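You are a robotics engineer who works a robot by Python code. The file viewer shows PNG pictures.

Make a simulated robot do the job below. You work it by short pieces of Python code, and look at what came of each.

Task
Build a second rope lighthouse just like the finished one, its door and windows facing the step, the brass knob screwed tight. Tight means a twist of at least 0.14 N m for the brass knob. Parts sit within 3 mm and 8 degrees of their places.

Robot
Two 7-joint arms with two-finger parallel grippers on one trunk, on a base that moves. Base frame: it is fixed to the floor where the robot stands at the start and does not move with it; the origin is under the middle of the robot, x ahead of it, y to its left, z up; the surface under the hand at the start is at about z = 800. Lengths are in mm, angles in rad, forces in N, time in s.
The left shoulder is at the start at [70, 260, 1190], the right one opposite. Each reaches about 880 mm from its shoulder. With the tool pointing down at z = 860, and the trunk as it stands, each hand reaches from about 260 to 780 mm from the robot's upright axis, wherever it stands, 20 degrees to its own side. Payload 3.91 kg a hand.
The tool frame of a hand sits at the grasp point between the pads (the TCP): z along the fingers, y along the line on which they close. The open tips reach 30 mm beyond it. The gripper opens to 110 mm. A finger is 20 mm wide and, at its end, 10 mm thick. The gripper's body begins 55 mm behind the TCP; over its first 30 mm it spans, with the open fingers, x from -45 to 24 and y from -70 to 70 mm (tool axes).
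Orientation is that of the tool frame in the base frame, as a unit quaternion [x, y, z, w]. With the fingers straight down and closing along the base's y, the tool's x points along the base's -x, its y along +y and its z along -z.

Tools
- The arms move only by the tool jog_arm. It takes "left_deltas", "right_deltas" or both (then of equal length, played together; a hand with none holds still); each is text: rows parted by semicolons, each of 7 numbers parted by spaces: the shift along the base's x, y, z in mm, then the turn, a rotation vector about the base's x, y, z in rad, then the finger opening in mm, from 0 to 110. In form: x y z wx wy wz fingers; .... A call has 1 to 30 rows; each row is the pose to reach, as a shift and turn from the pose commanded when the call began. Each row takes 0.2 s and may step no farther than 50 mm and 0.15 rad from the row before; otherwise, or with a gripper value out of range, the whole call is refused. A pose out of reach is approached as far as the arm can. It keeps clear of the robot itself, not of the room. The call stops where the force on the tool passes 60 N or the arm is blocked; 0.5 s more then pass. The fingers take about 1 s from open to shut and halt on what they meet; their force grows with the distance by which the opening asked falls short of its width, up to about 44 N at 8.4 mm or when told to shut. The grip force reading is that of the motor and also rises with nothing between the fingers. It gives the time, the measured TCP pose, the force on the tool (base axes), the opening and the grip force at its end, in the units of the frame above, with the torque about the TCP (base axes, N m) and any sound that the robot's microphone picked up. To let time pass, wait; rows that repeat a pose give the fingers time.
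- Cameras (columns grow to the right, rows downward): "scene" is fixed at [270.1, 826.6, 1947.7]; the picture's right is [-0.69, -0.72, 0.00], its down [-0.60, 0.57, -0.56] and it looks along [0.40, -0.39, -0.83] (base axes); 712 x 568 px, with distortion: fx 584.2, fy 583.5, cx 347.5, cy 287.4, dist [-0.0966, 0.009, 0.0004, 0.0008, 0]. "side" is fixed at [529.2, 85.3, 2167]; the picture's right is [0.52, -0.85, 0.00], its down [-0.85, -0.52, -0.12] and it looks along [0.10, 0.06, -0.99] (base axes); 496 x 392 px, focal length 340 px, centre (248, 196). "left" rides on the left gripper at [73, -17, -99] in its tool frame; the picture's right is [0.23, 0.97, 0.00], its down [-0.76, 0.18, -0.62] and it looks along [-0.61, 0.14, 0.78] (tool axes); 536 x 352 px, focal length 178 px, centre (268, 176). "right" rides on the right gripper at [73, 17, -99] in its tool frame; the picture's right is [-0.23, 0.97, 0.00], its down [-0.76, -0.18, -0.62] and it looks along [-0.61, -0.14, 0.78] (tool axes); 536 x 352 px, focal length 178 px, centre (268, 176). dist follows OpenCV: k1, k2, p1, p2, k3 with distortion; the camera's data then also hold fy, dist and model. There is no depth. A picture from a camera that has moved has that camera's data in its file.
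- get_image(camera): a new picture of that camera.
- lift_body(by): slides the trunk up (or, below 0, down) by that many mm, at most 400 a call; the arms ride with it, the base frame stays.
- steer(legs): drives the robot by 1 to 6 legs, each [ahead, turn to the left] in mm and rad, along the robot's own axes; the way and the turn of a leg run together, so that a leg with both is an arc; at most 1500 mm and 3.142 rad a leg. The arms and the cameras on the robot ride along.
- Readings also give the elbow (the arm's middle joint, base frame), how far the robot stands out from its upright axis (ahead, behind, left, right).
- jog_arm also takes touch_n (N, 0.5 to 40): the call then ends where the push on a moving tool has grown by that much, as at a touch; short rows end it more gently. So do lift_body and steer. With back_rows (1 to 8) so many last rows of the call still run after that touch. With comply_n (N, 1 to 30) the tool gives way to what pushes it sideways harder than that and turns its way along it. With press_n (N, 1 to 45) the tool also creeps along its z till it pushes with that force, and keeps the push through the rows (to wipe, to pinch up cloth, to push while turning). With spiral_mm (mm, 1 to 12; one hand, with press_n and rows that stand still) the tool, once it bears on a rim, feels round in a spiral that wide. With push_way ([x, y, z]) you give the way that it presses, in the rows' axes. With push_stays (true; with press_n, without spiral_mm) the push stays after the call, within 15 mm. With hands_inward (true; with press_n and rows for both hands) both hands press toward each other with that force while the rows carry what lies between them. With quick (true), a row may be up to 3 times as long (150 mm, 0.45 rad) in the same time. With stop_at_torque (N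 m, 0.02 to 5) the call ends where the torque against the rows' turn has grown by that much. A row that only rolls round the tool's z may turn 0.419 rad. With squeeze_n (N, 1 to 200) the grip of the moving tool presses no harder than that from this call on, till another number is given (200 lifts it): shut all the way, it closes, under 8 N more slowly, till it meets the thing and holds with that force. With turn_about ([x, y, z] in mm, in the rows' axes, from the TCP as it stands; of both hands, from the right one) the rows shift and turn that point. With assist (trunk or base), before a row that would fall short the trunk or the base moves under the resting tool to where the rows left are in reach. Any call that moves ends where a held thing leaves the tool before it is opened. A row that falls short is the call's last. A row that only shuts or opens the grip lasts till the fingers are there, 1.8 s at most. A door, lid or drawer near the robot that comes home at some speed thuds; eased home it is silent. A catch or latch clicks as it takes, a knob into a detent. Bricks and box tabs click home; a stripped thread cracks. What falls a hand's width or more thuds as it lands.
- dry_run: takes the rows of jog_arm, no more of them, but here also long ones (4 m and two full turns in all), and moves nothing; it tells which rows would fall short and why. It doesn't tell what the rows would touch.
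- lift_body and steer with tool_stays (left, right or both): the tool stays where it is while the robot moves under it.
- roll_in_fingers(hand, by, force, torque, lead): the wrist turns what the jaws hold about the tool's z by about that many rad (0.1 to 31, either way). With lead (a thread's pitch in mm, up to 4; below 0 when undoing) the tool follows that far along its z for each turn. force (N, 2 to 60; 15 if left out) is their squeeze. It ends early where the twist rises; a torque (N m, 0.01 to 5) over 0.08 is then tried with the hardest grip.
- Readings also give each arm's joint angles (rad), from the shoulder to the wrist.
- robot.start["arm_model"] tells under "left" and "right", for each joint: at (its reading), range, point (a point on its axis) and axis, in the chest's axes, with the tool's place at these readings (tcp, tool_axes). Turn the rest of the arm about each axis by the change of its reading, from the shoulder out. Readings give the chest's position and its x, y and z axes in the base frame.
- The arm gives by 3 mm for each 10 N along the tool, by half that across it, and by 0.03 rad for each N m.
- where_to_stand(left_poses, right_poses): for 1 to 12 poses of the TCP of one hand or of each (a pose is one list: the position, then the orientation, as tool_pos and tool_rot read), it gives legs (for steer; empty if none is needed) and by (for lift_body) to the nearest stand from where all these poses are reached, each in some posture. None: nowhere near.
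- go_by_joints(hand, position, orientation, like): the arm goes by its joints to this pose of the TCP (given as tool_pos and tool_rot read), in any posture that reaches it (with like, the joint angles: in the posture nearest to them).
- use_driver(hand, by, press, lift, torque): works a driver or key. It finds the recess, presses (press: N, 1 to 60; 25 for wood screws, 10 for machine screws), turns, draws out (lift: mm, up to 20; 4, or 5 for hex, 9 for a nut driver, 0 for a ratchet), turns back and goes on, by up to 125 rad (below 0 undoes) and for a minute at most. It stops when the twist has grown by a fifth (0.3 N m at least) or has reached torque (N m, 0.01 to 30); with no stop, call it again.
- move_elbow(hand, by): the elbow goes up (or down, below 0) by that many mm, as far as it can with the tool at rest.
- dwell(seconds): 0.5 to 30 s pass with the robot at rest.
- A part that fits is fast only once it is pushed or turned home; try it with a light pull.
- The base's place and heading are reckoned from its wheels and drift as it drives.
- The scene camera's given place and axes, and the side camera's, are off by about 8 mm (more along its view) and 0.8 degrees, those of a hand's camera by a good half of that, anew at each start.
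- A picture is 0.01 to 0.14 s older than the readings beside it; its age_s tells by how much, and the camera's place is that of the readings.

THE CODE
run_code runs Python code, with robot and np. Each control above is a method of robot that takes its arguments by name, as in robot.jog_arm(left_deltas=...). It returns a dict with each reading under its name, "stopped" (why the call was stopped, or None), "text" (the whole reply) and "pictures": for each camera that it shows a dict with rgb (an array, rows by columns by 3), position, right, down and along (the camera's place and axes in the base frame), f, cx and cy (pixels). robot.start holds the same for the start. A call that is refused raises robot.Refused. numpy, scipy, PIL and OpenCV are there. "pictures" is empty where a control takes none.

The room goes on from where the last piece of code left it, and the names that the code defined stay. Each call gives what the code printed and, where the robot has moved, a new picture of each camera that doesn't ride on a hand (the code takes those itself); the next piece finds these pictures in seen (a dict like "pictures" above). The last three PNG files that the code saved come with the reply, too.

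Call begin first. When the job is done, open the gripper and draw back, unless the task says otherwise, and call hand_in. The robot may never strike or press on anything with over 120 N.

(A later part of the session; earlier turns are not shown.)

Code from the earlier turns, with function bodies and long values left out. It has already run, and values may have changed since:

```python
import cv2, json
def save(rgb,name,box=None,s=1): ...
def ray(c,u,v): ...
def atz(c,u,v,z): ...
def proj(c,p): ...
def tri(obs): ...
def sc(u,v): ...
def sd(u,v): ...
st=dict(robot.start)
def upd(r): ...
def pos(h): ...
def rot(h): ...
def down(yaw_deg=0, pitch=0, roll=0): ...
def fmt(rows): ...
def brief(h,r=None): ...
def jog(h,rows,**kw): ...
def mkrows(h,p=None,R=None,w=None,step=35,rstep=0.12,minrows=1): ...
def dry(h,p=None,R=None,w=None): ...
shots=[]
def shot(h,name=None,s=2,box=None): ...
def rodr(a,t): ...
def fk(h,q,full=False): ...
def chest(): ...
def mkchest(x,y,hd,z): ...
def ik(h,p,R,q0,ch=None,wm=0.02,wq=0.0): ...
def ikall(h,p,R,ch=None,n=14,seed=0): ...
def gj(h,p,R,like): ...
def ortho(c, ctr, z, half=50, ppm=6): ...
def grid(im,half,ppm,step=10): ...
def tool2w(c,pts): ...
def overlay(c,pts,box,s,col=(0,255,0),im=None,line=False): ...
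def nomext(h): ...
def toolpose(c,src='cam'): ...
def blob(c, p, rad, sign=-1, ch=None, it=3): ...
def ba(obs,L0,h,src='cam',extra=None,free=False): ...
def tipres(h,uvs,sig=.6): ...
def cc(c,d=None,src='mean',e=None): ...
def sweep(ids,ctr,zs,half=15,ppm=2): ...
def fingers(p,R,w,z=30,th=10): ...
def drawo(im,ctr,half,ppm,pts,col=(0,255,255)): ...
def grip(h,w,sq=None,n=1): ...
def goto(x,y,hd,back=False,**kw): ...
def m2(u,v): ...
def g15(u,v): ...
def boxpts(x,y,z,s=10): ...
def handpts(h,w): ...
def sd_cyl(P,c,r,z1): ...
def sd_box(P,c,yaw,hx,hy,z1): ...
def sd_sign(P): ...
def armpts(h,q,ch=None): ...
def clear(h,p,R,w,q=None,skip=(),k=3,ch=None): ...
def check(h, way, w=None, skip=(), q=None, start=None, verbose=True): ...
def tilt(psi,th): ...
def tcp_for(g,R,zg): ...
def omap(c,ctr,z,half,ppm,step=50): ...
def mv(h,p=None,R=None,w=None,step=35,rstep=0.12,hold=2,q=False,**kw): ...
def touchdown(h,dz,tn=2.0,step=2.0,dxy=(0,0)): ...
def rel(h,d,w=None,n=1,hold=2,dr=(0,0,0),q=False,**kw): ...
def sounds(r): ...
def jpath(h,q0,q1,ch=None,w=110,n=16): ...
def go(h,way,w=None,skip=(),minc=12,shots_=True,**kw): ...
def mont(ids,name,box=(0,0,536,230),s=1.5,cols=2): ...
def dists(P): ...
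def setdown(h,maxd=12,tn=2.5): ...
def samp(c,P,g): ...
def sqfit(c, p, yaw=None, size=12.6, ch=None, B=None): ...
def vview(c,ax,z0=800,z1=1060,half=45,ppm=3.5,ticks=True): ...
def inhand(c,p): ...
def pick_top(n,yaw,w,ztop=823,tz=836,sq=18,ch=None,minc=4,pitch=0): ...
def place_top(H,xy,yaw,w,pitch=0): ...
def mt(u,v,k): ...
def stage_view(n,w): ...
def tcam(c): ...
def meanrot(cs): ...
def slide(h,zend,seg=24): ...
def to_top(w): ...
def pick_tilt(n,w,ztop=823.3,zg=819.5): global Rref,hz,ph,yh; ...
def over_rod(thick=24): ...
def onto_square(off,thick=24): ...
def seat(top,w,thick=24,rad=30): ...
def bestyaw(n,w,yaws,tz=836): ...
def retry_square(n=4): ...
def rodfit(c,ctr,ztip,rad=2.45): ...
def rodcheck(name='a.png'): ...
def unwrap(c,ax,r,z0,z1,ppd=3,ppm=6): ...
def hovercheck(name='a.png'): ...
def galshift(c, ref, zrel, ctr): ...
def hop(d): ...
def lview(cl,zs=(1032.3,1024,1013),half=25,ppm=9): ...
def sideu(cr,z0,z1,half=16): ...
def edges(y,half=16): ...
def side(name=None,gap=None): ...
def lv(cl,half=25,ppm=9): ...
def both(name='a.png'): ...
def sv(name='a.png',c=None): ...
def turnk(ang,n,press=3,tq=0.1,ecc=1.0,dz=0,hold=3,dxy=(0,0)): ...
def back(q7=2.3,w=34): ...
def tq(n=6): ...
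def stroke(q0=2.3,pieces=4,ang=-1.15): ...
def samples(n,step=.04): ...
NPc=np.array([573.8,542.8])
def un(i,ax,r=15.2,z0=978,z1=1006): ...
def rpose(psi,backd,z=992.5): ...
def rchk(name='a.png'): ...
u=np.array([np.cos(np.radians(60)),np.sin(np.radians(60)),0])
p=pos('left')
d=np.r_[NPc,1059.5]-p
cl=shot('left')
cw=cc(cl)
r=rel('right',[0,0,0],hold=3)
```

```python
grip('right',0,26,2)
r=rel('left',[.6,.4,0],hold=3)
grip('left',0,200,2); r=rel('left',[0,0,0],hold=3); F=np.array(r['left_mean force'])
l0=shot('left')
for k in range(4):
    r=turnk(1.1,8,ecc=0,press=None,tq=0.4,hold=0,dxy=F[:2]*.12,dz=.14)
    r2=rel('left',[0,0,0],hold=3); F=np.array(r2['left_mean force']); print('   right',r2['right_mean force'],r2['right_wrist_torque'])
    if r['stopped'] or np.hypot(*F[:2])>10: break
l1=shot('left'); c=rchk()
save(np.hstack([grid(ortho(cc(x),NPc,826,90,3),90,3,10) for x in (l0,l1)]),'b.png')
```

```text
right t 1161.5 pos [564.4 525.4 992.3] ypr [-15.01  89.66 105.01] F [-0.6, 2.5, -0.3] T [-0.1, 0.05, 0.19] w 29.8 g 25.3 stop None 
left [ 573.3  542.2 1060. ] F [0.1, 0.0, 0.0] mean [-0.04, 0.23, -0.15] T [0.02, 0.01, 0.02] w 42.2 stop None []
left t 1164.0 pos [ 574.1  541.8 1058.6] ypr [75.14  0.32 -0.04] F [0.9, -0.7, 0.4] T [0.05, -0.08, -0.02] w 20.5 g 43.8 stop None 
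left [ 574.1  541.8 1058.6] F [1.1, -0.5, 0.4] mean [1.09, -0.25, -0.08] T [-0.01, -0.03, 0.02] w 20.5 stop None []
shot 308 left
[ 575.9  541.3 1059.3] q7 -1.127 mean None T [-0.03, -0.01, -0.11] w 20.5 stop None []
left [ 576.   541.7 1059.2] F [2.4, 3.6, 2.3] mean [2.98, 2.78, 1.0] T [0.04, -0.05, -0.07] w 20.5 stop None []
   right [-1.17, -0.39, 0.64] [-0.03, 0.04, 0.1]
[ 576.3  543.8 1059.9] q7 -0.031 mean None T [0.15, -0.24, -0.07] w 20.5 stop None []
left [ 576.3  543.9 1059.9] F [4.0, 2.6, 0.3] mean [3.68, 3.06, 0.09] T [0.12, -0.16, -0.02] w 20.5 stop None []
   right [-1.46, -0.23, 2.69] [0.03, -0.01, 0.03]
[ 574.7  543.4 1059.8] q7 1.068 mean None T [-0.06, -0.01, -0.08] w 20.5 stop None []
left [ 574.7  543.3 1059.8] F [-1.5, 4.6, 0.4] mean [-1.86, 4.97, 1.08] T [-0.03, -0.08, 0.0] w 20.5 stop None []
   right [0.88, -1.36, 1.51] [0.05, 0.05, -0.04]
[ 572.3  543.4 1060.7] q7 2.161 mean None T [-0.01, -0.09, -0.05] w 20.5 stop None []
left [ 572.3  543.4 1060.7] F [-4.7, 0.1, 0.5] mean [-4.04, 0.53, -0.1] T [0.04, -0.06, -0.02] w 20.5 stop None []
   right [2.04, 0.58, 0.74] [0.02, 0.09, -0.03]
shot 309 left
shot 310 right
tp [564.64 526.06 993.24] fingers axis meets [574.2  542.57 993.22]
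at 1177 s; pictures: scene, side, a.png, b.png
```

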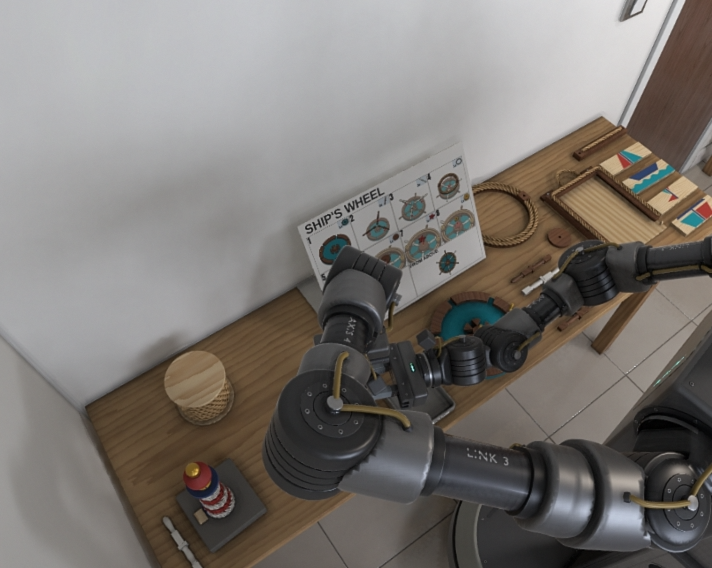

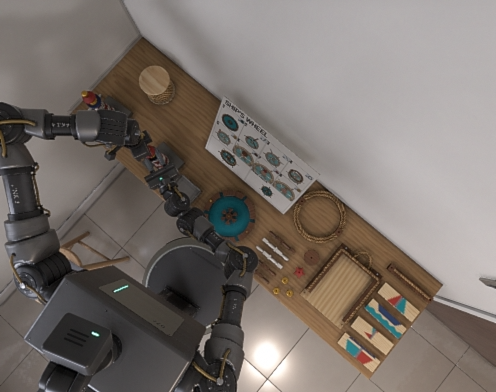

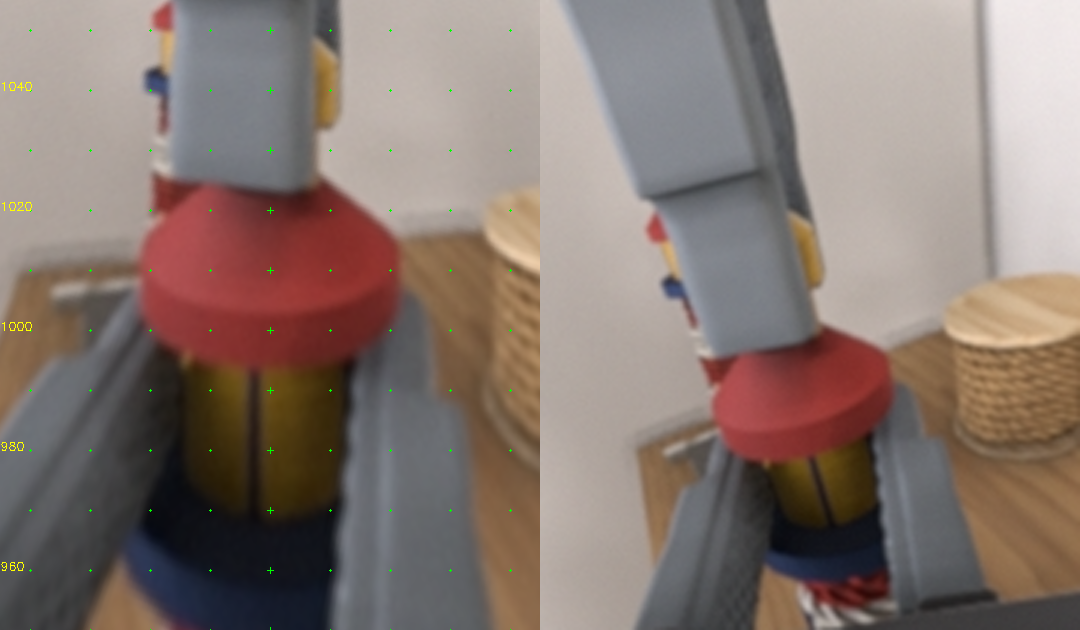

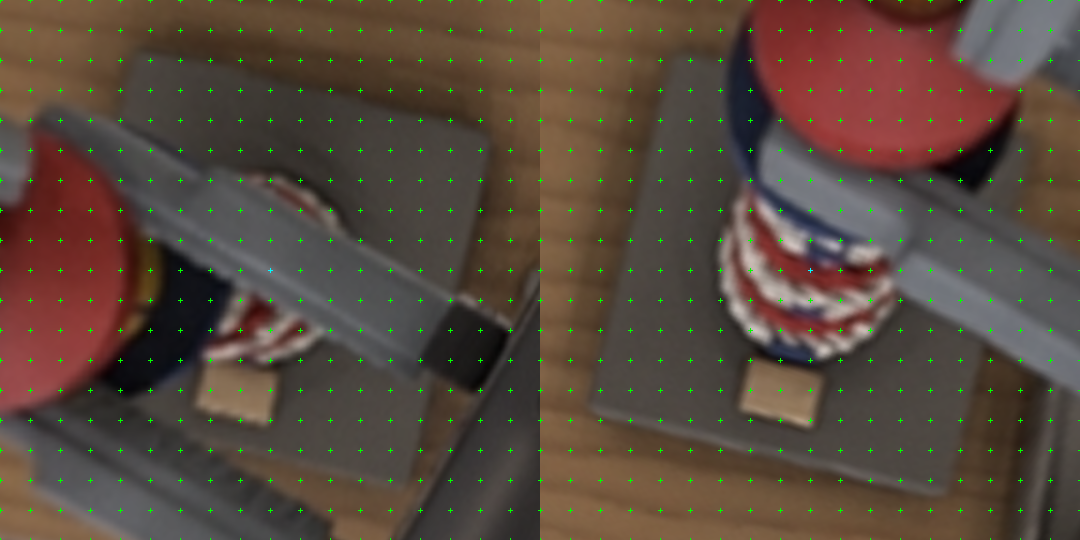

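```python
grip('left',36,None,2)
def bars(c,ax,r=15.2,z0=984,z1=994):
    im=unwrap(cc(c),ax,r,z0-4,z1,3,4)[18:].astype(float); y=(im[...,0]+im[...,1]).mean(0)
    from scipy.ndimage import gaussian_filter1d as g
    d=g(y,3)/(g(y,20)+1e-6); cw=cc(c); az=np.degrees(np.arctan2(*(cw['position'][:2]-ax)[::-1]))%360
    k=[i for i in range(int((az-42)*3),int((az+42)*3)) if d[i]<.85 and d[i]==d[i-20:i+20].min()]
    return np.round(np.array(k)/3,1),round(az,1)
c=shot('right'); print(bars(c,NPc),bars(shots[303],NPc),bars(shots[304],NPc))
e=np.r_[NPc-cc(c)['tp'][:2],0]; ang=np.radians(16.5)
rows=[[0,0,0,0,0,ang*i/12,0] for i in range(1,13)]
r=jog('right',rows+[rows[-1]]*3,turn_about=[float(v) for v in e],stop_at_torque=0.4); brief('right',r); print(r.get('right_mean force'),st['right_joint angles'])
c=rchk(); print(bars(c,NPc)); l2=shot('left'); brief('left')
cw=cc(l2); Rref=cw['tR']; print(cw['tp'])
save(np.hstack([grid(ortho(cc(l2),NPc,826,90,3),90,3,10),grid(ortho(tcam(l2),[0,0],1044-cw['tp'][2],27,10),27,10,5)]),'b.png')
```

```text
left t 1178.5 pos [ 572.6  543.1 1060.3] ypr [-32.88   0.5    0.09] F [0.2, 0.2, 0.3] T [-0.02, 0.01, -0.01] w 35.6 g 0.1 stop None 
shot 311 right
(array([240. , 289.7]), np.float64(249.9)) (array([239.7]), np.float64(247.0)) (array([240.]), np.float64(250.2))
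right t 1182.2 pos [569.3 523.1 992. ] ypr [-96.66  89.89   6.66] F [-1.5, -0.3, -1.6] T [-0.02, -0.02, -0.02] w 29.8 g 25.5 stop None 
[-1.53, -0.54, -0.01] [0.934, -0.138, -1.662, 1.187, 0.216, 0.061, -2.154]
shot 312 right
tp [569.5  523.3  992.48] fingers axis meets [574.12 542.73 992.43]
(array([256.7, 308. ]), np.float64(266.5))
shot 313 left
left t 1182.2 pos [ 572.8  543.2 1060.3] ypr [-32.88   0.61   0.06] F [0.6, 0.8, 0.3] T [0.01, -0.01, 0.03] w 35.6 g 0.0 stop None 
[ 573.19  543.21 1059.73]
at 1182 s; pictures: scene, side, a.png, b.png
```

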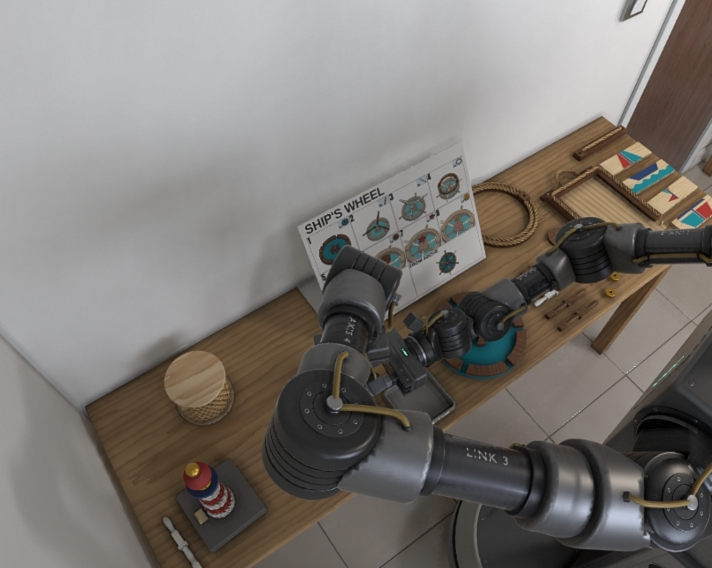

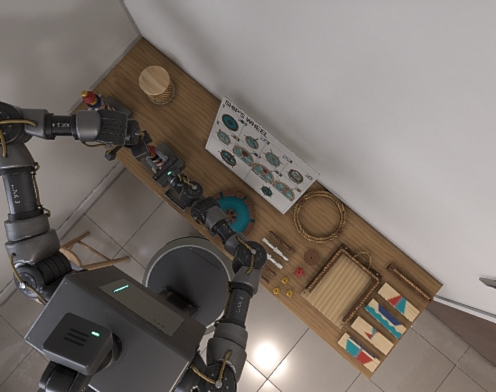

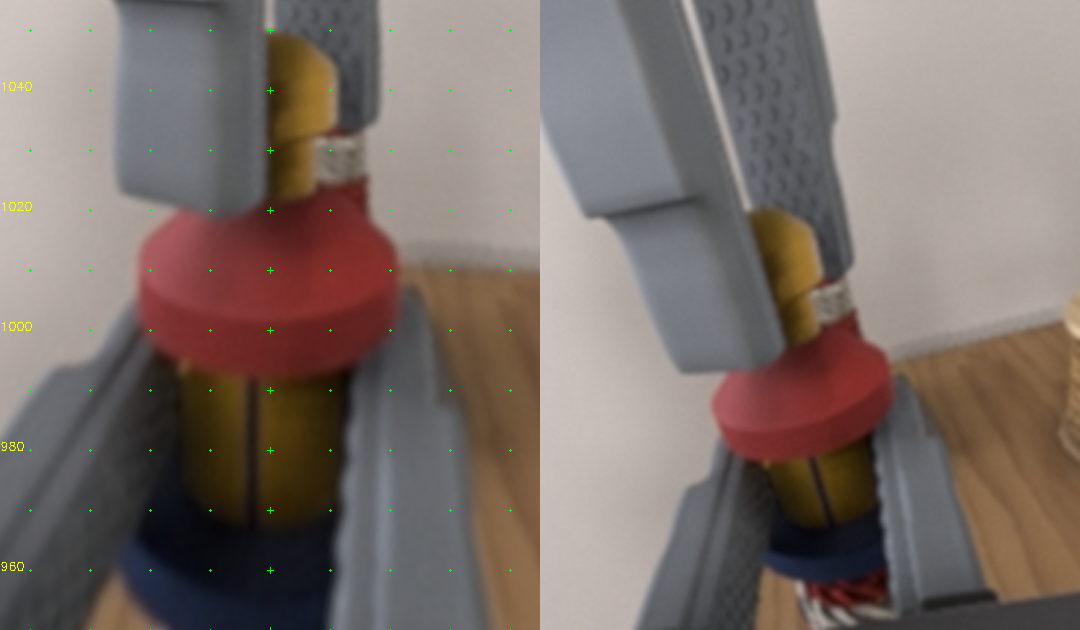

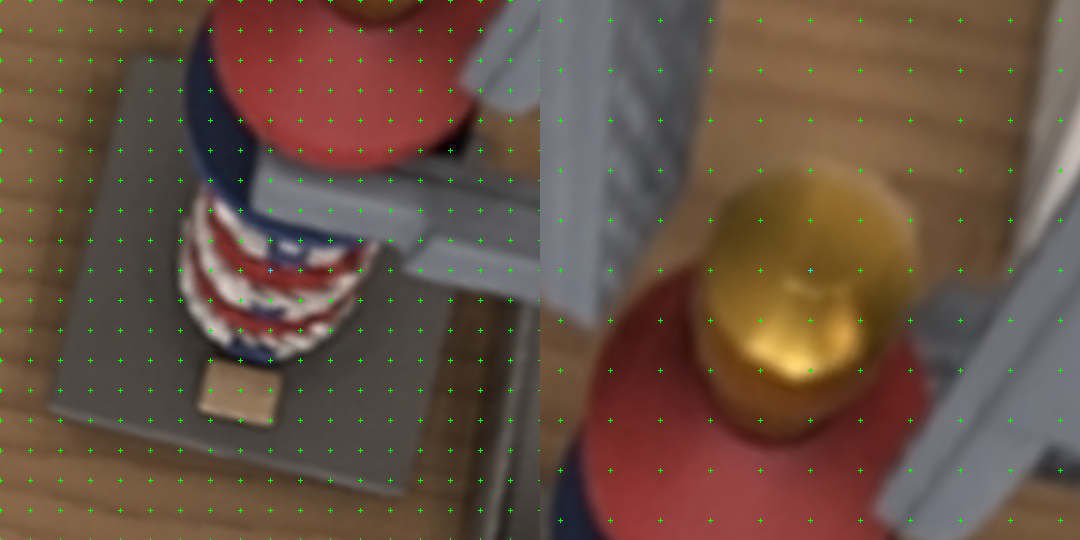

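```python
back(2.45,36); 
grip('left',0,200,2); r=rel('left',[0,0,0],hold=3); F=np.array(r['left_mean force'])
for k,a in enumerate((1.0,1.0,1.0,.6,.45)):
    r=turnk(-a,8,ecc=0,press=None,tq=0.28,hold=0,dxy=F[:2]*.12,dz=-.127*a)
    r2=rel('left',[0,0,0],hold=2); F=np.array(r2['left_mean force']); print('   right',r2['right_mean force'],r2['right_wrist_torque'])
    if r['stopped'] or np.hypot(*F[:2])>10: break
L=samples(6)
c=rchk(); print(bars(c,NPc)); l3=shot('left')
save(np.hstack([grid(ortho(cc(x),NPc,826,90,3),90,3,10) for x in (shots[308],l3)]),'b.png')
```

```text
left t 1183.1 pos [ 575.1  543.5 1060.5] ypr [-16.32   0.16   0.32] F [0.3, 0.8, -0.7] T [-0.01, -0.01, 0.01] w 35.6 g 0.1 stop None 
left t 1183.9 pos [ 575.   543.4 1060.9] ypr [-16.32   0.15   0.21] F [-0.4, -0.7, -0.6] T [-0.01, 0.01, 0.02] w 20.5 g 44.6 stop None 
left [ 575.   543.4 1060.9] F [0.0, -0.7, -0.5] mean [0.08, -0.18, 0.11] T [-0.04, 0.02, 0.03] w 20.5 stop None []
[ 574.3  542.1 1059.4] q7 1.461 mean None T [0.06, -0.05, 0.07] w 20.5 stop None []
left [ 574.6  542.2 1059.4] F [-2.7, -0.8, 0.9] mean [-0.57, -0.77, 1.64] T [0.01, 0.0, 0.01] w 20.5 stop None []
   right [-1.39, -0.45, -5.59] [-0.15, 0.04, 0.04]
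[ 575.   543.7 1060.4] q7 0.461 mean None T [0.01, 0.03, 0.1] w 20.5 stop None []
left [ 574.9  543.7 1060.4] F [-2.2, -2.1, 1.4] mean [-2.64, -1.98, 1.87] T [0.03, 0.02, 0.03] w 20.5 stop None []
   right [1.22, 1.32, -5.38] [-0.16, 0.08, 0.0]
[ 574.6  543.5 1060.1] q7 -0.531 mean None T [0.02, -0.06, 0.1] w 20.5 stop None []
left [ 574.6  543.5 1060.1] F [-1.2, 1.3, 2.2] mean [-0.77, 0.96, 1.48] T [0.01, -0.07, 0.04] w 20.5 stop None []
   right [-0.5, -1.19, -5.69] [-0.09, 0.0, -0.04]
[ 575.4  543.9 1060.1] q7 -1.129 mean None T [0.11, 0.03, 0.11] w 20.5 stop None []
left [ 575.2  544.  1060.1] F [-1.5, 3.3, 1.5] mean [-2.05, 3.22, 1.62] T [0.11, 0.09, 0.07] w 20.5 stop None []
   right [0.59, -1.21, -5.9] [-0.15, 0.01, -0.1]
[ 575.1  543.8 1060. ] q7 -1.578 mean None T [0.03, -0.03, 0.21] w 20.5 stop None []
left [ 575.1  543.8 1060. ] F [0.1, 3.7, 2.6] mean [-0.24, 3.72, 2.6] T [0.04, -0.07, 0.13] w 20.5 stop None []
   right [-0.67, -1.6, -5.57] [-0.12, 0.04, -0.06]
[0.22, 0.22, 0.21, 0.18, 0.18, 0.26] mean 0.210 q7 -1.813 F [0.7, 3.7, 2.5] w 20.5 right [-0.2, -1.1, -3.4]
shot 314 right
tp [569.43 523.89 992.74] fingers axis meets [574.04 542.74 992.69]
(array([256.3, 306.7]), np.float64(266.2))
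shot 315 left
at 1203 s; pictures: scene, side, a.png, b.png
```

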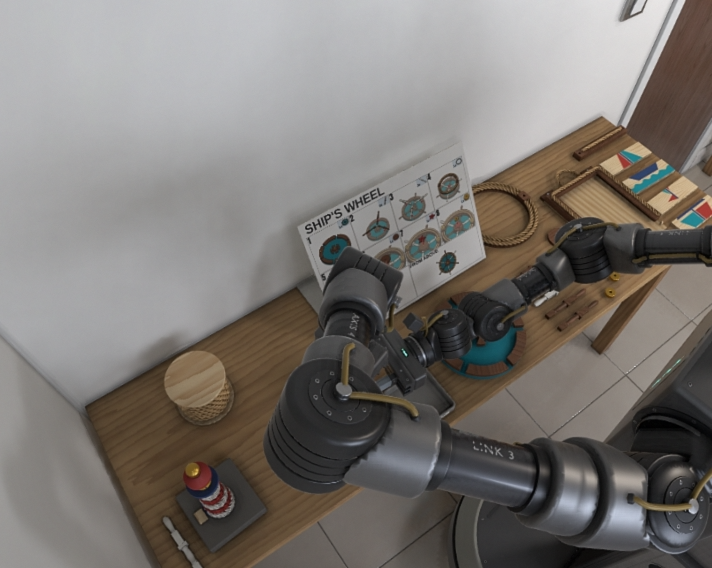

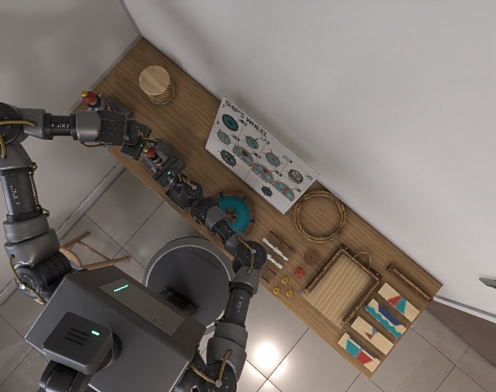

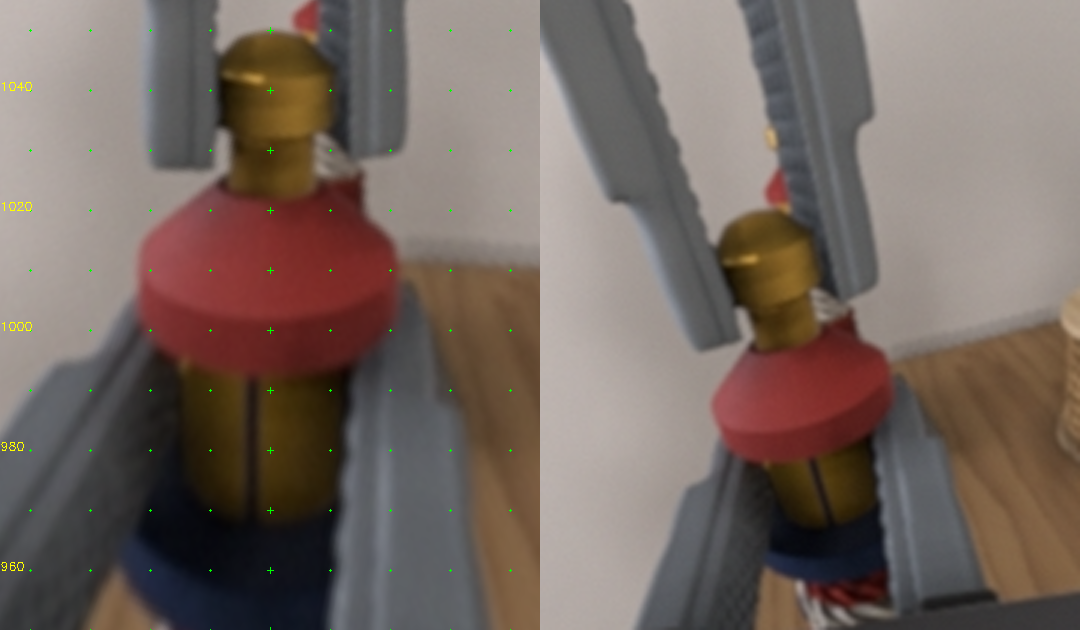

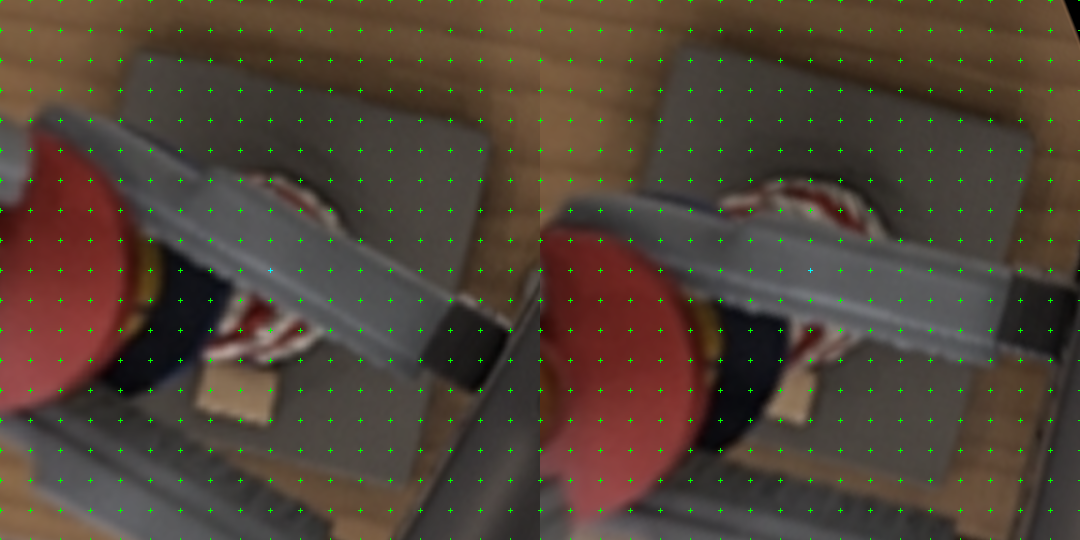

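```python
L=samples(3)
grip('left',30,None,2)
grip('left',0,200,2); r=rel('left',[0,0,0],hold=3); t1=tq(4)
q0=st['left_joint angles'][6]
r=jog('left',[[0,0,0,0,0,-.008*i,0] for i in range(1,31)],stop_at_torque=0.2); print(r['stopped'],r['left_wrist_torque'],q0-st['left_joint angles'][6],sounds(r),st['left_force'])
brief('right')
```

```text
[0.2, 0.28, 0.3] mean 0.290 q7 -1.934 F [2.1, 2.0, 1.4] w 20.5 right [-0.4, 0.2, -4.0]
left t 1205.9 pos [ 575.5  543.2 1059.6] ypr [90.65 -0.    0.16] F [0.6, 0.5, 0.5] T [-0.01, -0.05, 0.0] w 30.2 g 0.0 stop None 
left t 1206.7 pos [ 575.7  543.3 1059.8] ypr [90.65  0.16  0.33] F [-0.1, 0.1, -0.1] T [0.02, -0.03, 0.0] w 20.5 g 44.1 stop None 
left [ 575.7  543.3 1059.8] F [0.5, 0.2, -0.1] mean [0.28, -0.25, 0.08] T [0.01, -0.02, -0.02] w 20.5 stop None []
T [-0.   -0.02 -0.01] sd [0.02 0.01 0.01] F [-0.1 -0.4 -0.3] q7 -1.948 []
stopped in row 4 (left hand): the torque grew by the amount asked; the commanded pose is now the measured one [0.0, -0.04, -0.07] 0.01200000000000001 [] [1.7, 0.4, 0.3]
right t 1210.7 pos [569.6 524.6 991.3] ypr [-96.89  89.66   6.89] F [0.0, 1.3, -0.3] T [0.04, 0.0, -0.04] w 29.8 g 25.5 stop stopped in row 4 (left hand): the torque grew by the amount asked; the commanded pose is now the measured one
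at 1211 s; pictures: scene, side
```

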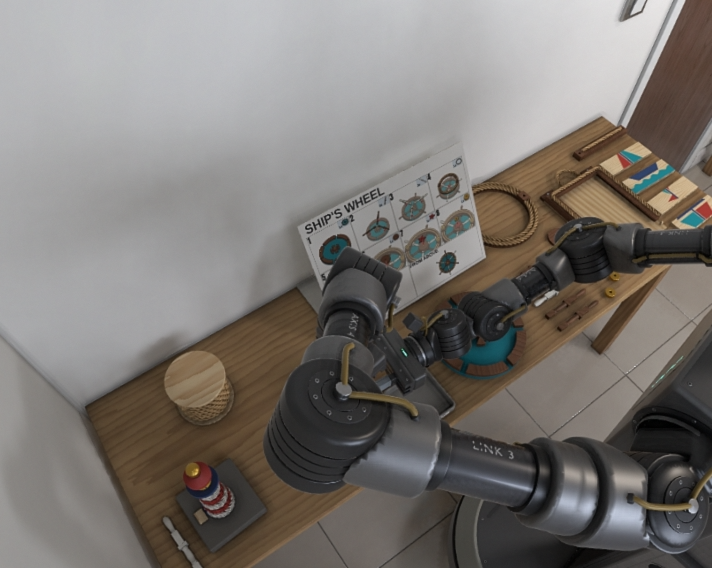

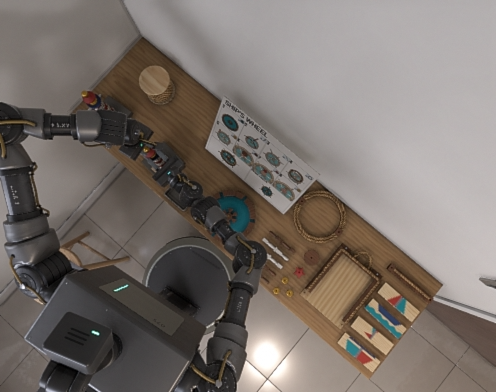

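```python
grip('left',50,None,2)
r=rel('left',[0,0,25],n=4,touch_n=5)
r=rel('left',[0,0,50],n=3)
r=jog('right',[[0,0,0,0,0,0,w] for w in (36,45,58,70,70)],squeeze_n=200); brief('right',r)
u=rot('right').apply([0,0,1]); u[2]=0
r=rel('right',-60*u,n=10,hold=2,touch_n=4)
c=shot('right'); print(bars(c,NPc))
r=rel('right',-50*u+[0,0,5],n=4,hold=2)
c=shot('right','a.png',2); print(bars(c,NPc)); cl=shot('left')
save(np.hstack([vview(cc(c),NPc,820,1060,45,3),vview(cc(c),[630,836],820,1060,45,3),cv2.resize(grid(ortho(cc(cl),NPc,826,90,4),90,4,10),(720,720))]),'b.png')
```

```text
left t 1211.7 pos [ 575.8  542.8 1059. ] ypr [90.    0.24  0.24] F [-0.9, 0.3, -0.7] T [0.01, 0.0, 0.02] w 50.5 g 0.0 stop None 
left [ 575.2  541.7 1084.2] F [-0.1, -0.8, 0.2] mean [-0.15, 0.3, 0.31] T [-0.01, -0.04, 0.01] w 50.5 stop None []
left [ 574.9  545.3 1133.9] F [0.0, 0.1, 0.1] mean [0.05, 0.32, 0.38] T [-0.01, -0.01, -0.02] w 50.5 stop None []
right t 1216.8 pos [570.2 524.4 992.4] ypr [-105.     89.59   -1.26] F [0.5, 0.2, -0.8] T [-0.03, -0.03, -0.04] w 70.1 g 0.1 stop None 
right [556.6 466.2 993.9] F [0.6, -0.1, 0.2] mean [0.09, 0.12, 0.07] T [0.0, 0.0, -0.01] w 70.1 stop None []
shot 316 right
(array([261.7]), np.float64(263.2))
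right [542.6 416.4 996.9] F [0.4, -0.1, -0.3] mean [0.25, -0.07, 0.03] T [0.03, 0.0, -0.02] w 70.1 stop None []
shot 317 right
(array([], dtype=float64), np.float64(261.2))
shot 318 left
at 1221 s; pictures: scene, side, a.png, b.png
```

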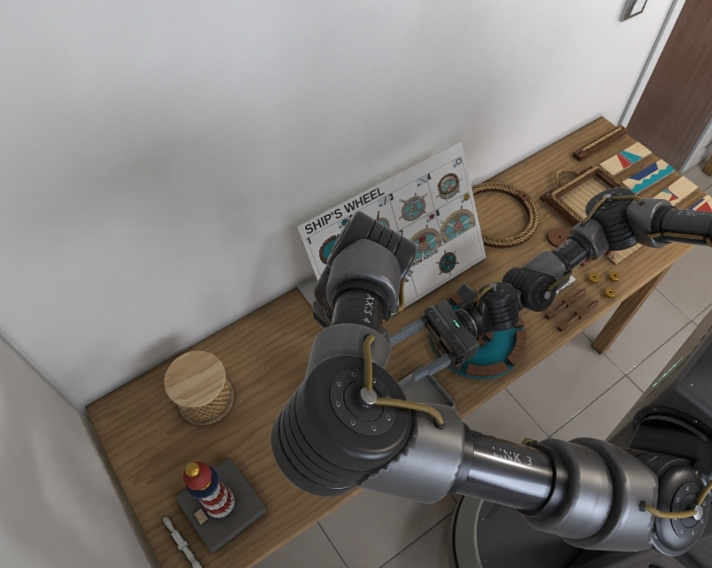

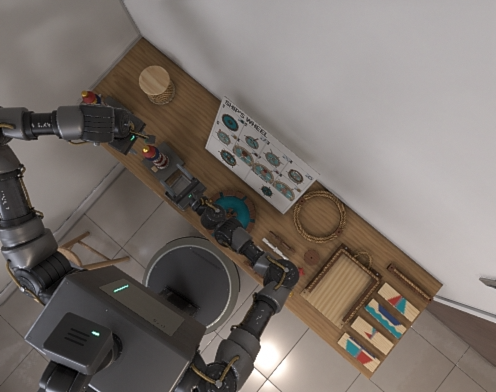

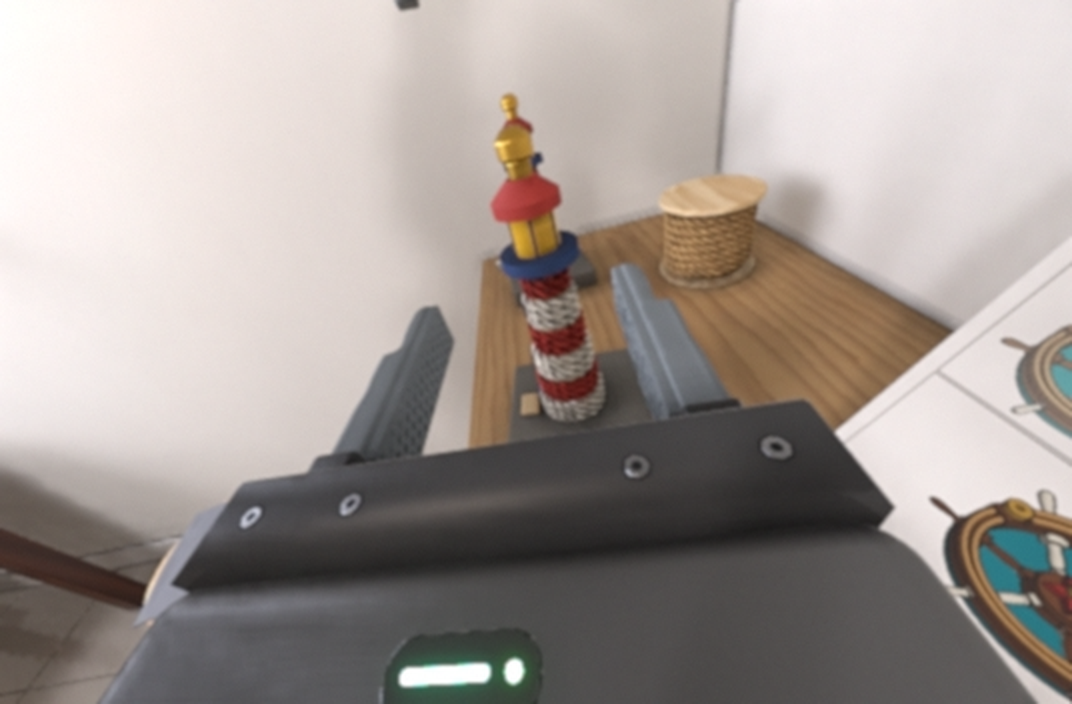

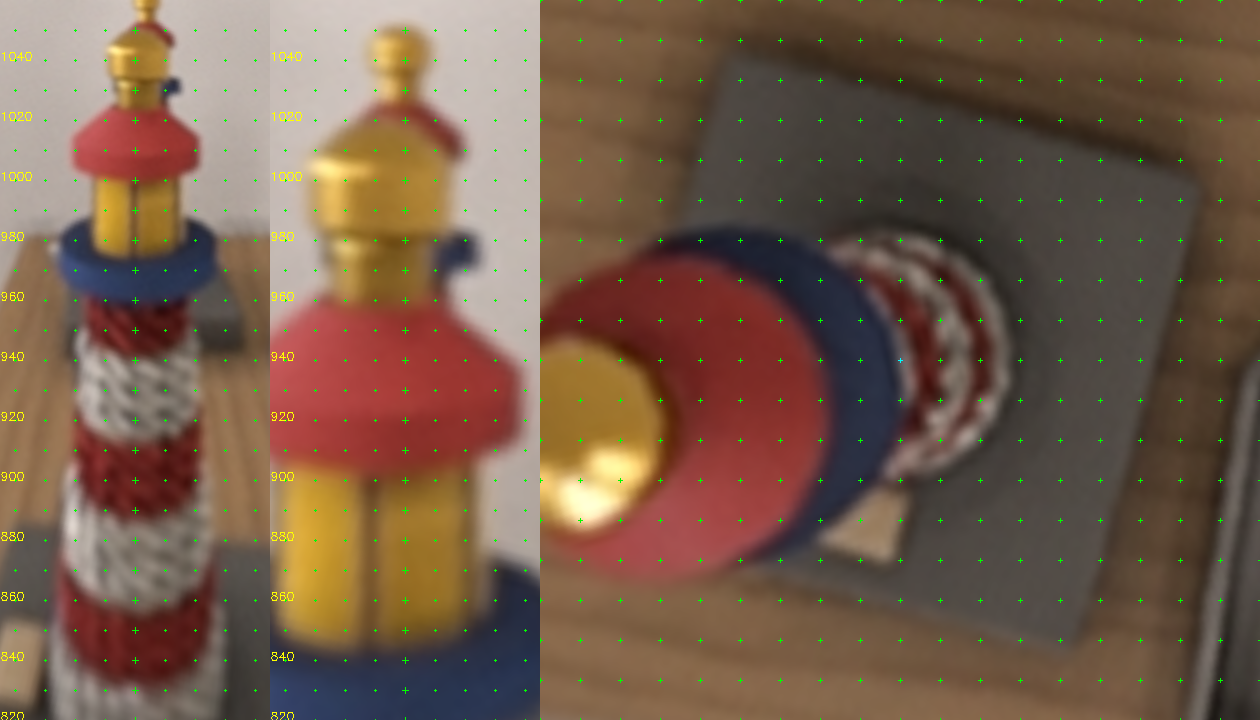

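```python
go('right',[(np.array([520,300,1030.]),tilt(65,50)),(np.array([500,80,1080.]),tilt(50,12))],w=80,shots_=False)
ids=go('left',[(np.array([560,550,1140.]),down(-180,0)),(np.array([525,560,1135.]),down(-85,0)),(np.array([482,578,1110.]),down(-20,5)),(np.array([482,578,1075.]),down(-20,10))],w=100,minc=35)
c=shots[ids[-1]]
im=np.ascontiguousarray(c['rgb'][::-1,::-1]); save(im[90:300,10:400],'a.png',None,3)
N2=np.array([574.8,542.6])
print(bars(c,N2,z0=984,z1=990))
save(np.vstack([unwrap(cc(c),N2,15.2,978,1006,3,4),unwrap(cc(c),N2,20,925,950,3,4),unwrap(cc(c),N2,23.5,876,900,3,4),unwrap(cc(c),N2,27,826,850,3,4)])[:,240:780],'b.png',None,2)
go('left',[(np.array([478,570,1130.]),down(-40,0)),(np.array([465,500,1150.]),down(-80,0))],w=100,minc=35,shots_=False)
```

```text
[ 520.  300. 1030.] ikerr 0.0 margin 0.40 [ 1.36  0.3  -1.61  2.11 -0.73 -0.65 -1.3 ] [(('fing', 'stack'), 101.3), (('body', 'jig'), 119.8), (('arm', 'jig'), 128.4)]
[ 500.   80. 1080.] ikerr 0.0 margin 0.20 [ 2.    0.48 -1.94  2.31 -1.07  0.01 -0.65] [(('fing', 'jig'), 158.2), (('fing', 'tray'), 182.7), (('body', 'jig'), 194.0)]
right t 1223.3 pos [ 522.   301.4 1030.9] ypr [-114.65   50.26    0.17] F [-0.4, -0.2, 0.1] T [-0.02, 0.01, 0.01] w 79.8 g 0.0 stop None 
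right t 1225.4 pos [ 500.1   78.2 1079.6] ypr [-130.05   11.71    0.14] F [-0.9, 0.9, -0.4] T [0.01, 0.04, -0.01] w 79.8 g 0.2 stop None 
[1.927, 0.506, -1.824, 2.313, -1.18, 0.016, -0.654] [469.9, -189.8, 1396.4]
[ 560.  550. 1140.] ikerr 0.0 margin 0.23 [ 2.27  0.73 -2.22  2.01 -1.23  0.4  -0.38] [(('fing', 'stack'), 57.8), (('body', 'stack'), 139.5), (('wrist', 'stack'), 169.6)]
[ 525.  560. 1135.] ikerr 0.0 margin 0.22 [ 2.3   0.81 -2.21  2.15 -1.24  0.37  1.34] [(('fing', 'stack'), 55.0), (('body', 'stack'), 140.0), (('wrist', 'stack'), 171.0)]
[ 482.  578. 1110.] ikerr 0.0 margin 0.15 [ 2.29  0.98 -2.18  2.37 -1.26  0.21  2.55] [(('fing', 'stack'), 48.0), (('body', 'stack'), 121.8), (('wrist', 'stack'), 159.9)]
[ 482.  578. 1075.] ikerr 0.1 margin 0.10 [ 2.18  1.04 -2.16  2.42 -1.22  0.01  2.55] [(('fing', 'stack'), 65.0), (('body', 'stack'), 92.8), (('wrist', 'stack'), 132.1)]
left t 1228.7 pos [ 558.   548.7 1139.6] ypr [-179.77   -0.11   -0.  ] F [-0.1, 0.3, -0.5] T [0.0, -0.01, 0.0] w 99.7 g 0.0 stop None 
shot 319 left
left t 1232.0 pos [ 524.6  560.  1134.7] ypr [-84.81  -0.01   0.16] F [-0.3, -0.5, 0.1] T [0.0, 0.05, 0.0] w 99.7 g 0.1 stop None 
shot 320 left
left t 1234.8 pos [ 483.7  576.5 1111.8] ypr [-20.29  -5.08  -0.37] F [0.6, -0.6, -0.2] T [-0.01, 0.02, 0.02] w 99.7 g 0.1 stop None 
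shot 321 left
left t 1236.0 pos [ 482.3  580.8 1075.9] ypr [-19.77  -9.86   0.21] F [-0.4, -0.3, -0.1] T [0.01, -0.01, -0.01] w 99.7 g 0.1 stop None 
shot 322 left
[2.161, 1.045, -2.142, 2.407, -1.234, 0.01, 2.546] [339.6, 801.3, 1390.2]
(array([], dtype=float64), np.float64(164.8))
[ 478.  570. 1130.] ikerr 0.0 margin 0.17 [ 2.32  0.91 -2.16  2.32 -1.29  0.33  2.21] [(('fing', 'stack'), 71.1), (('body', 'stack'), 135.8), (('wrist', 'stack'), 175.6)]
[ 465.  500. 1150.] ikerr 0.0 margin 0.12 [ 2.33  0.73 -2.09  2.4  -1.18  0.39  1.79] [(('fing', 'stack'), 61.9), (('body', 'stack'), 141.7), (('wrist', 'stack'), 182.1)]
left t 1237.6 pos [ 476.9  568.7 1129.2] ypr [-40.13  -0.26  -0.39] F [0.9, 0.0, -0.7] T [-0.01, 0.01, 0.01] w 99.7 g 0.0 stop None 
left t 1239.4 pos [ 464.5  499.6 1149.8] ypr [-79.93   0.22   0.26] F [-0.2, 0.8, 0.7] T [0.0, 0.02, 0.0] w 99.7 g 0.1 stop None 
[2.281, 0.745, -2.0, 2.403, -1.248, 0.393, 1.801] [388.1, 724.5, 1467.5]
at 1239 s; pictures: scene, side, a.png, b.png
```

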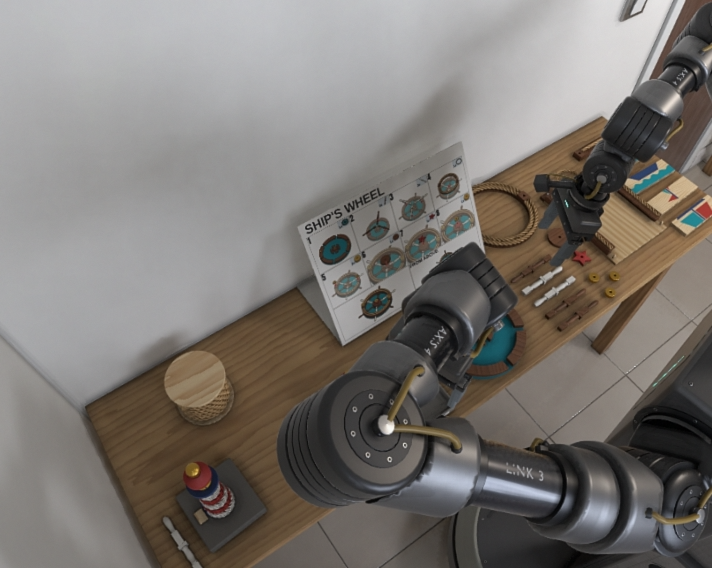

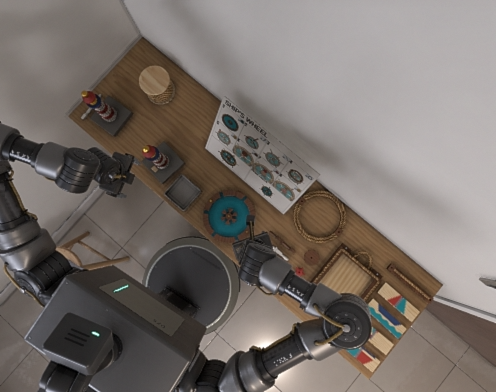

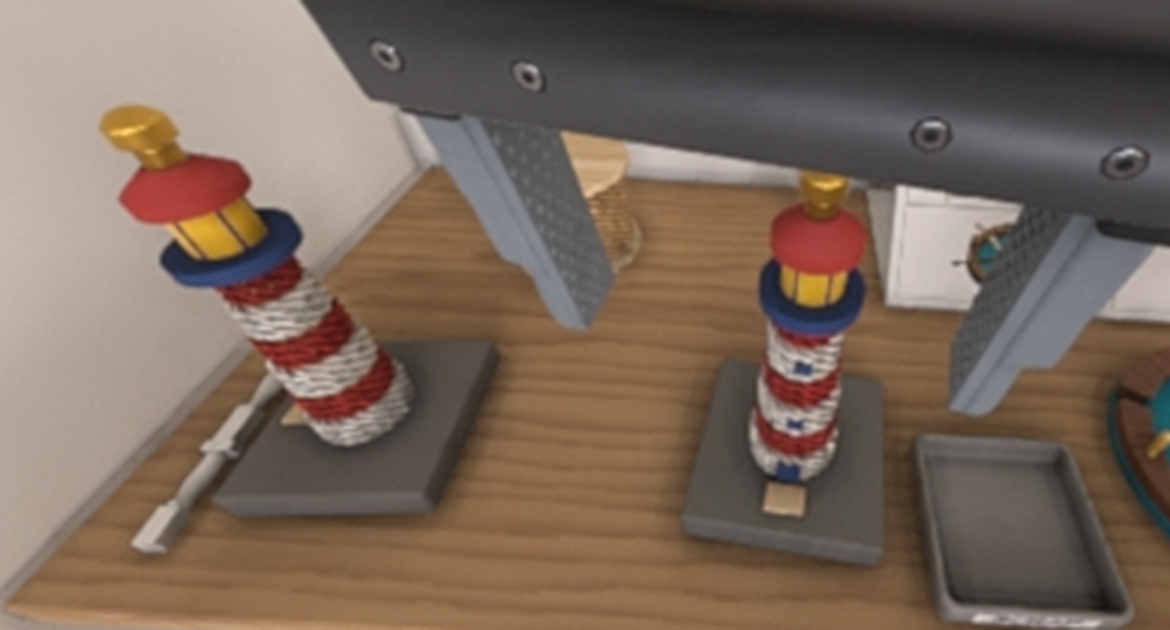

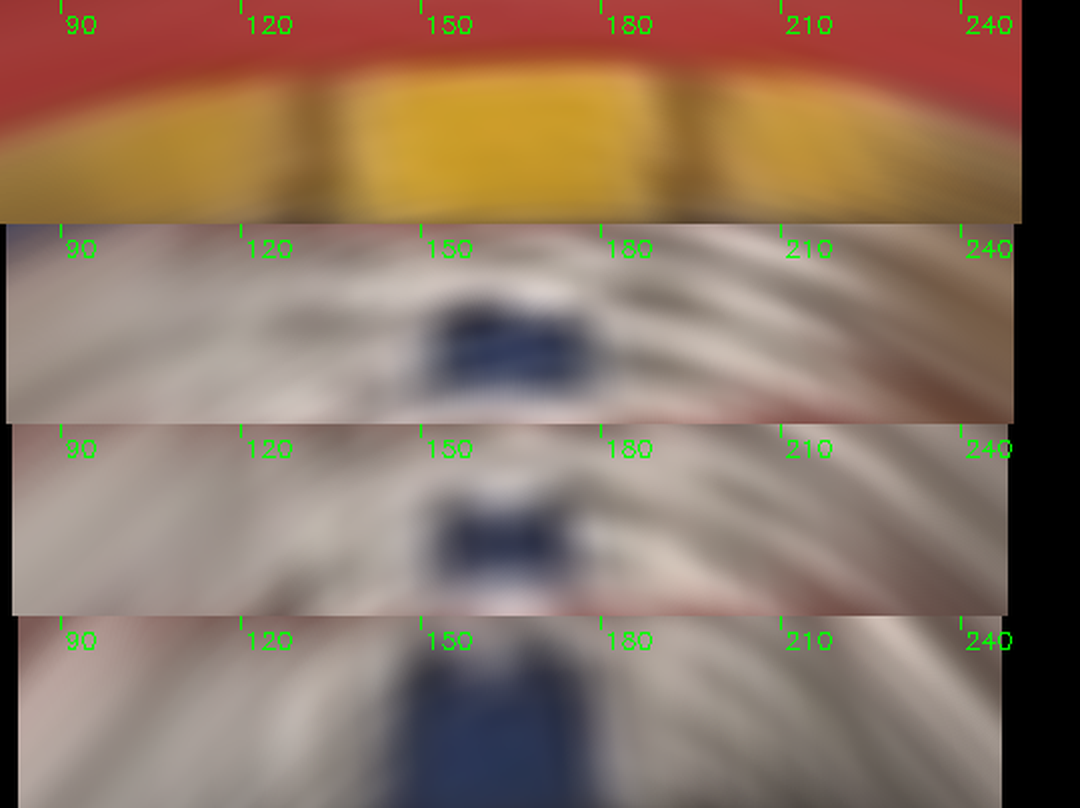

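```python
a=robot.start['pictures']; 
s1=robot.get_image(camera='side')['pictures']['side']['rgb']; s2=robot.get_image(camera='scene')['pictures']['scene']['rgb']
f=lambda x:cv2.resize(np.asarray(x)[30:380,50:460],None,fx=1.8,fy=1.8,interpolation=cv2.INTER_CUBIC)
save(np.hstack([f(a['side']['rgb']),f(s1)]),'a.png'); save(np.hstack([a['scene']['rgb'],s2]),'b.png'); brief('left'); brief('right')
```

```text
left t 1239.4 pos [ 464.5  499.6 1149.8] ypr [-79.93   0.22   0.26] F [-0.2, 0.8, 0.7] T [0.0, 0.02, 0.0] w 99.7 g 0.1 stop None 
right t 1239.4 pos [ 499.9   78.  1079.6] ypr [-129.91   11.76    0.05] F [-0.6, 0.8, 0.3] T [0.0, 0.0, 0.01] w 79.8 g 0.0 stop None
at 1239 s; pictures: a.png, b.png
```

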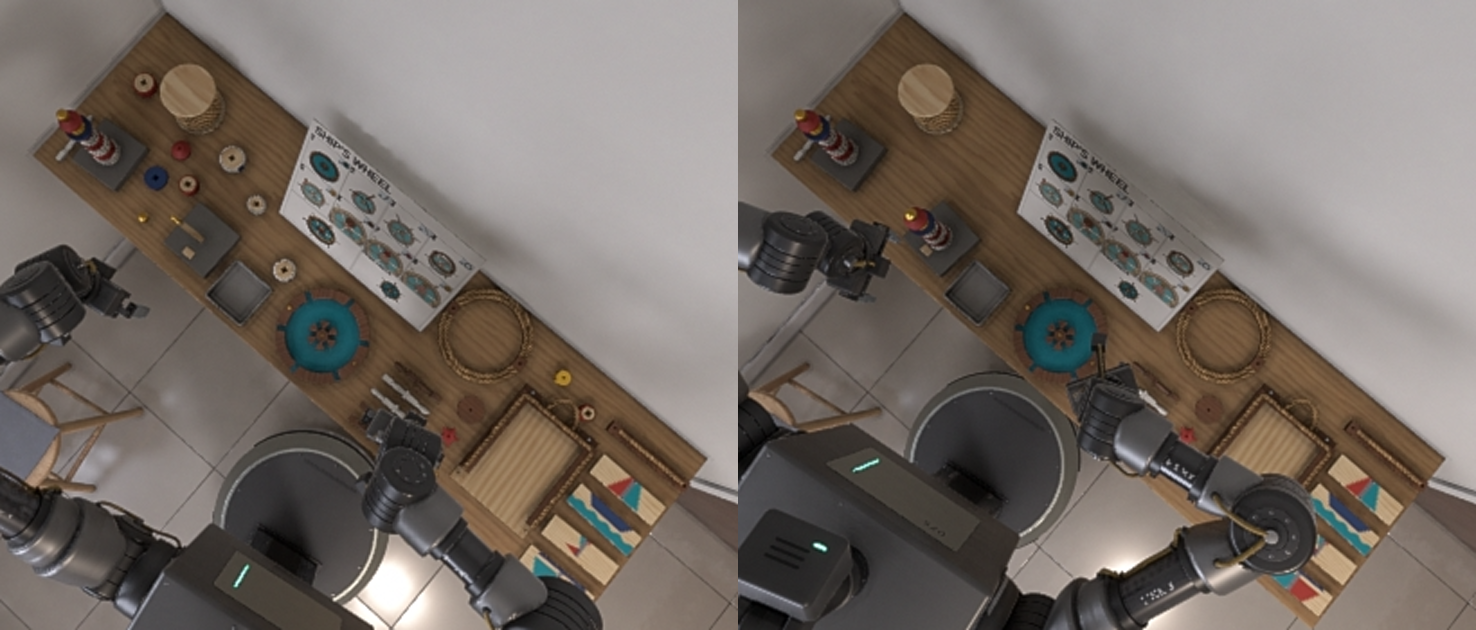

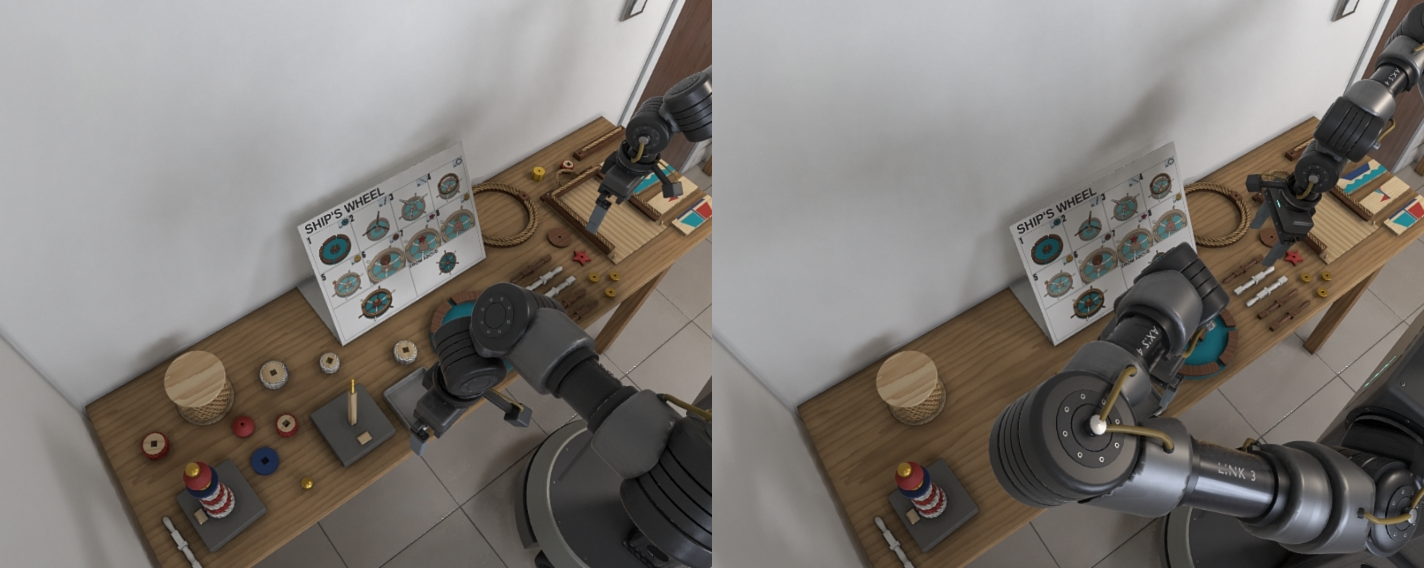

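Request:
hand_in()

```text
Handed in.
```

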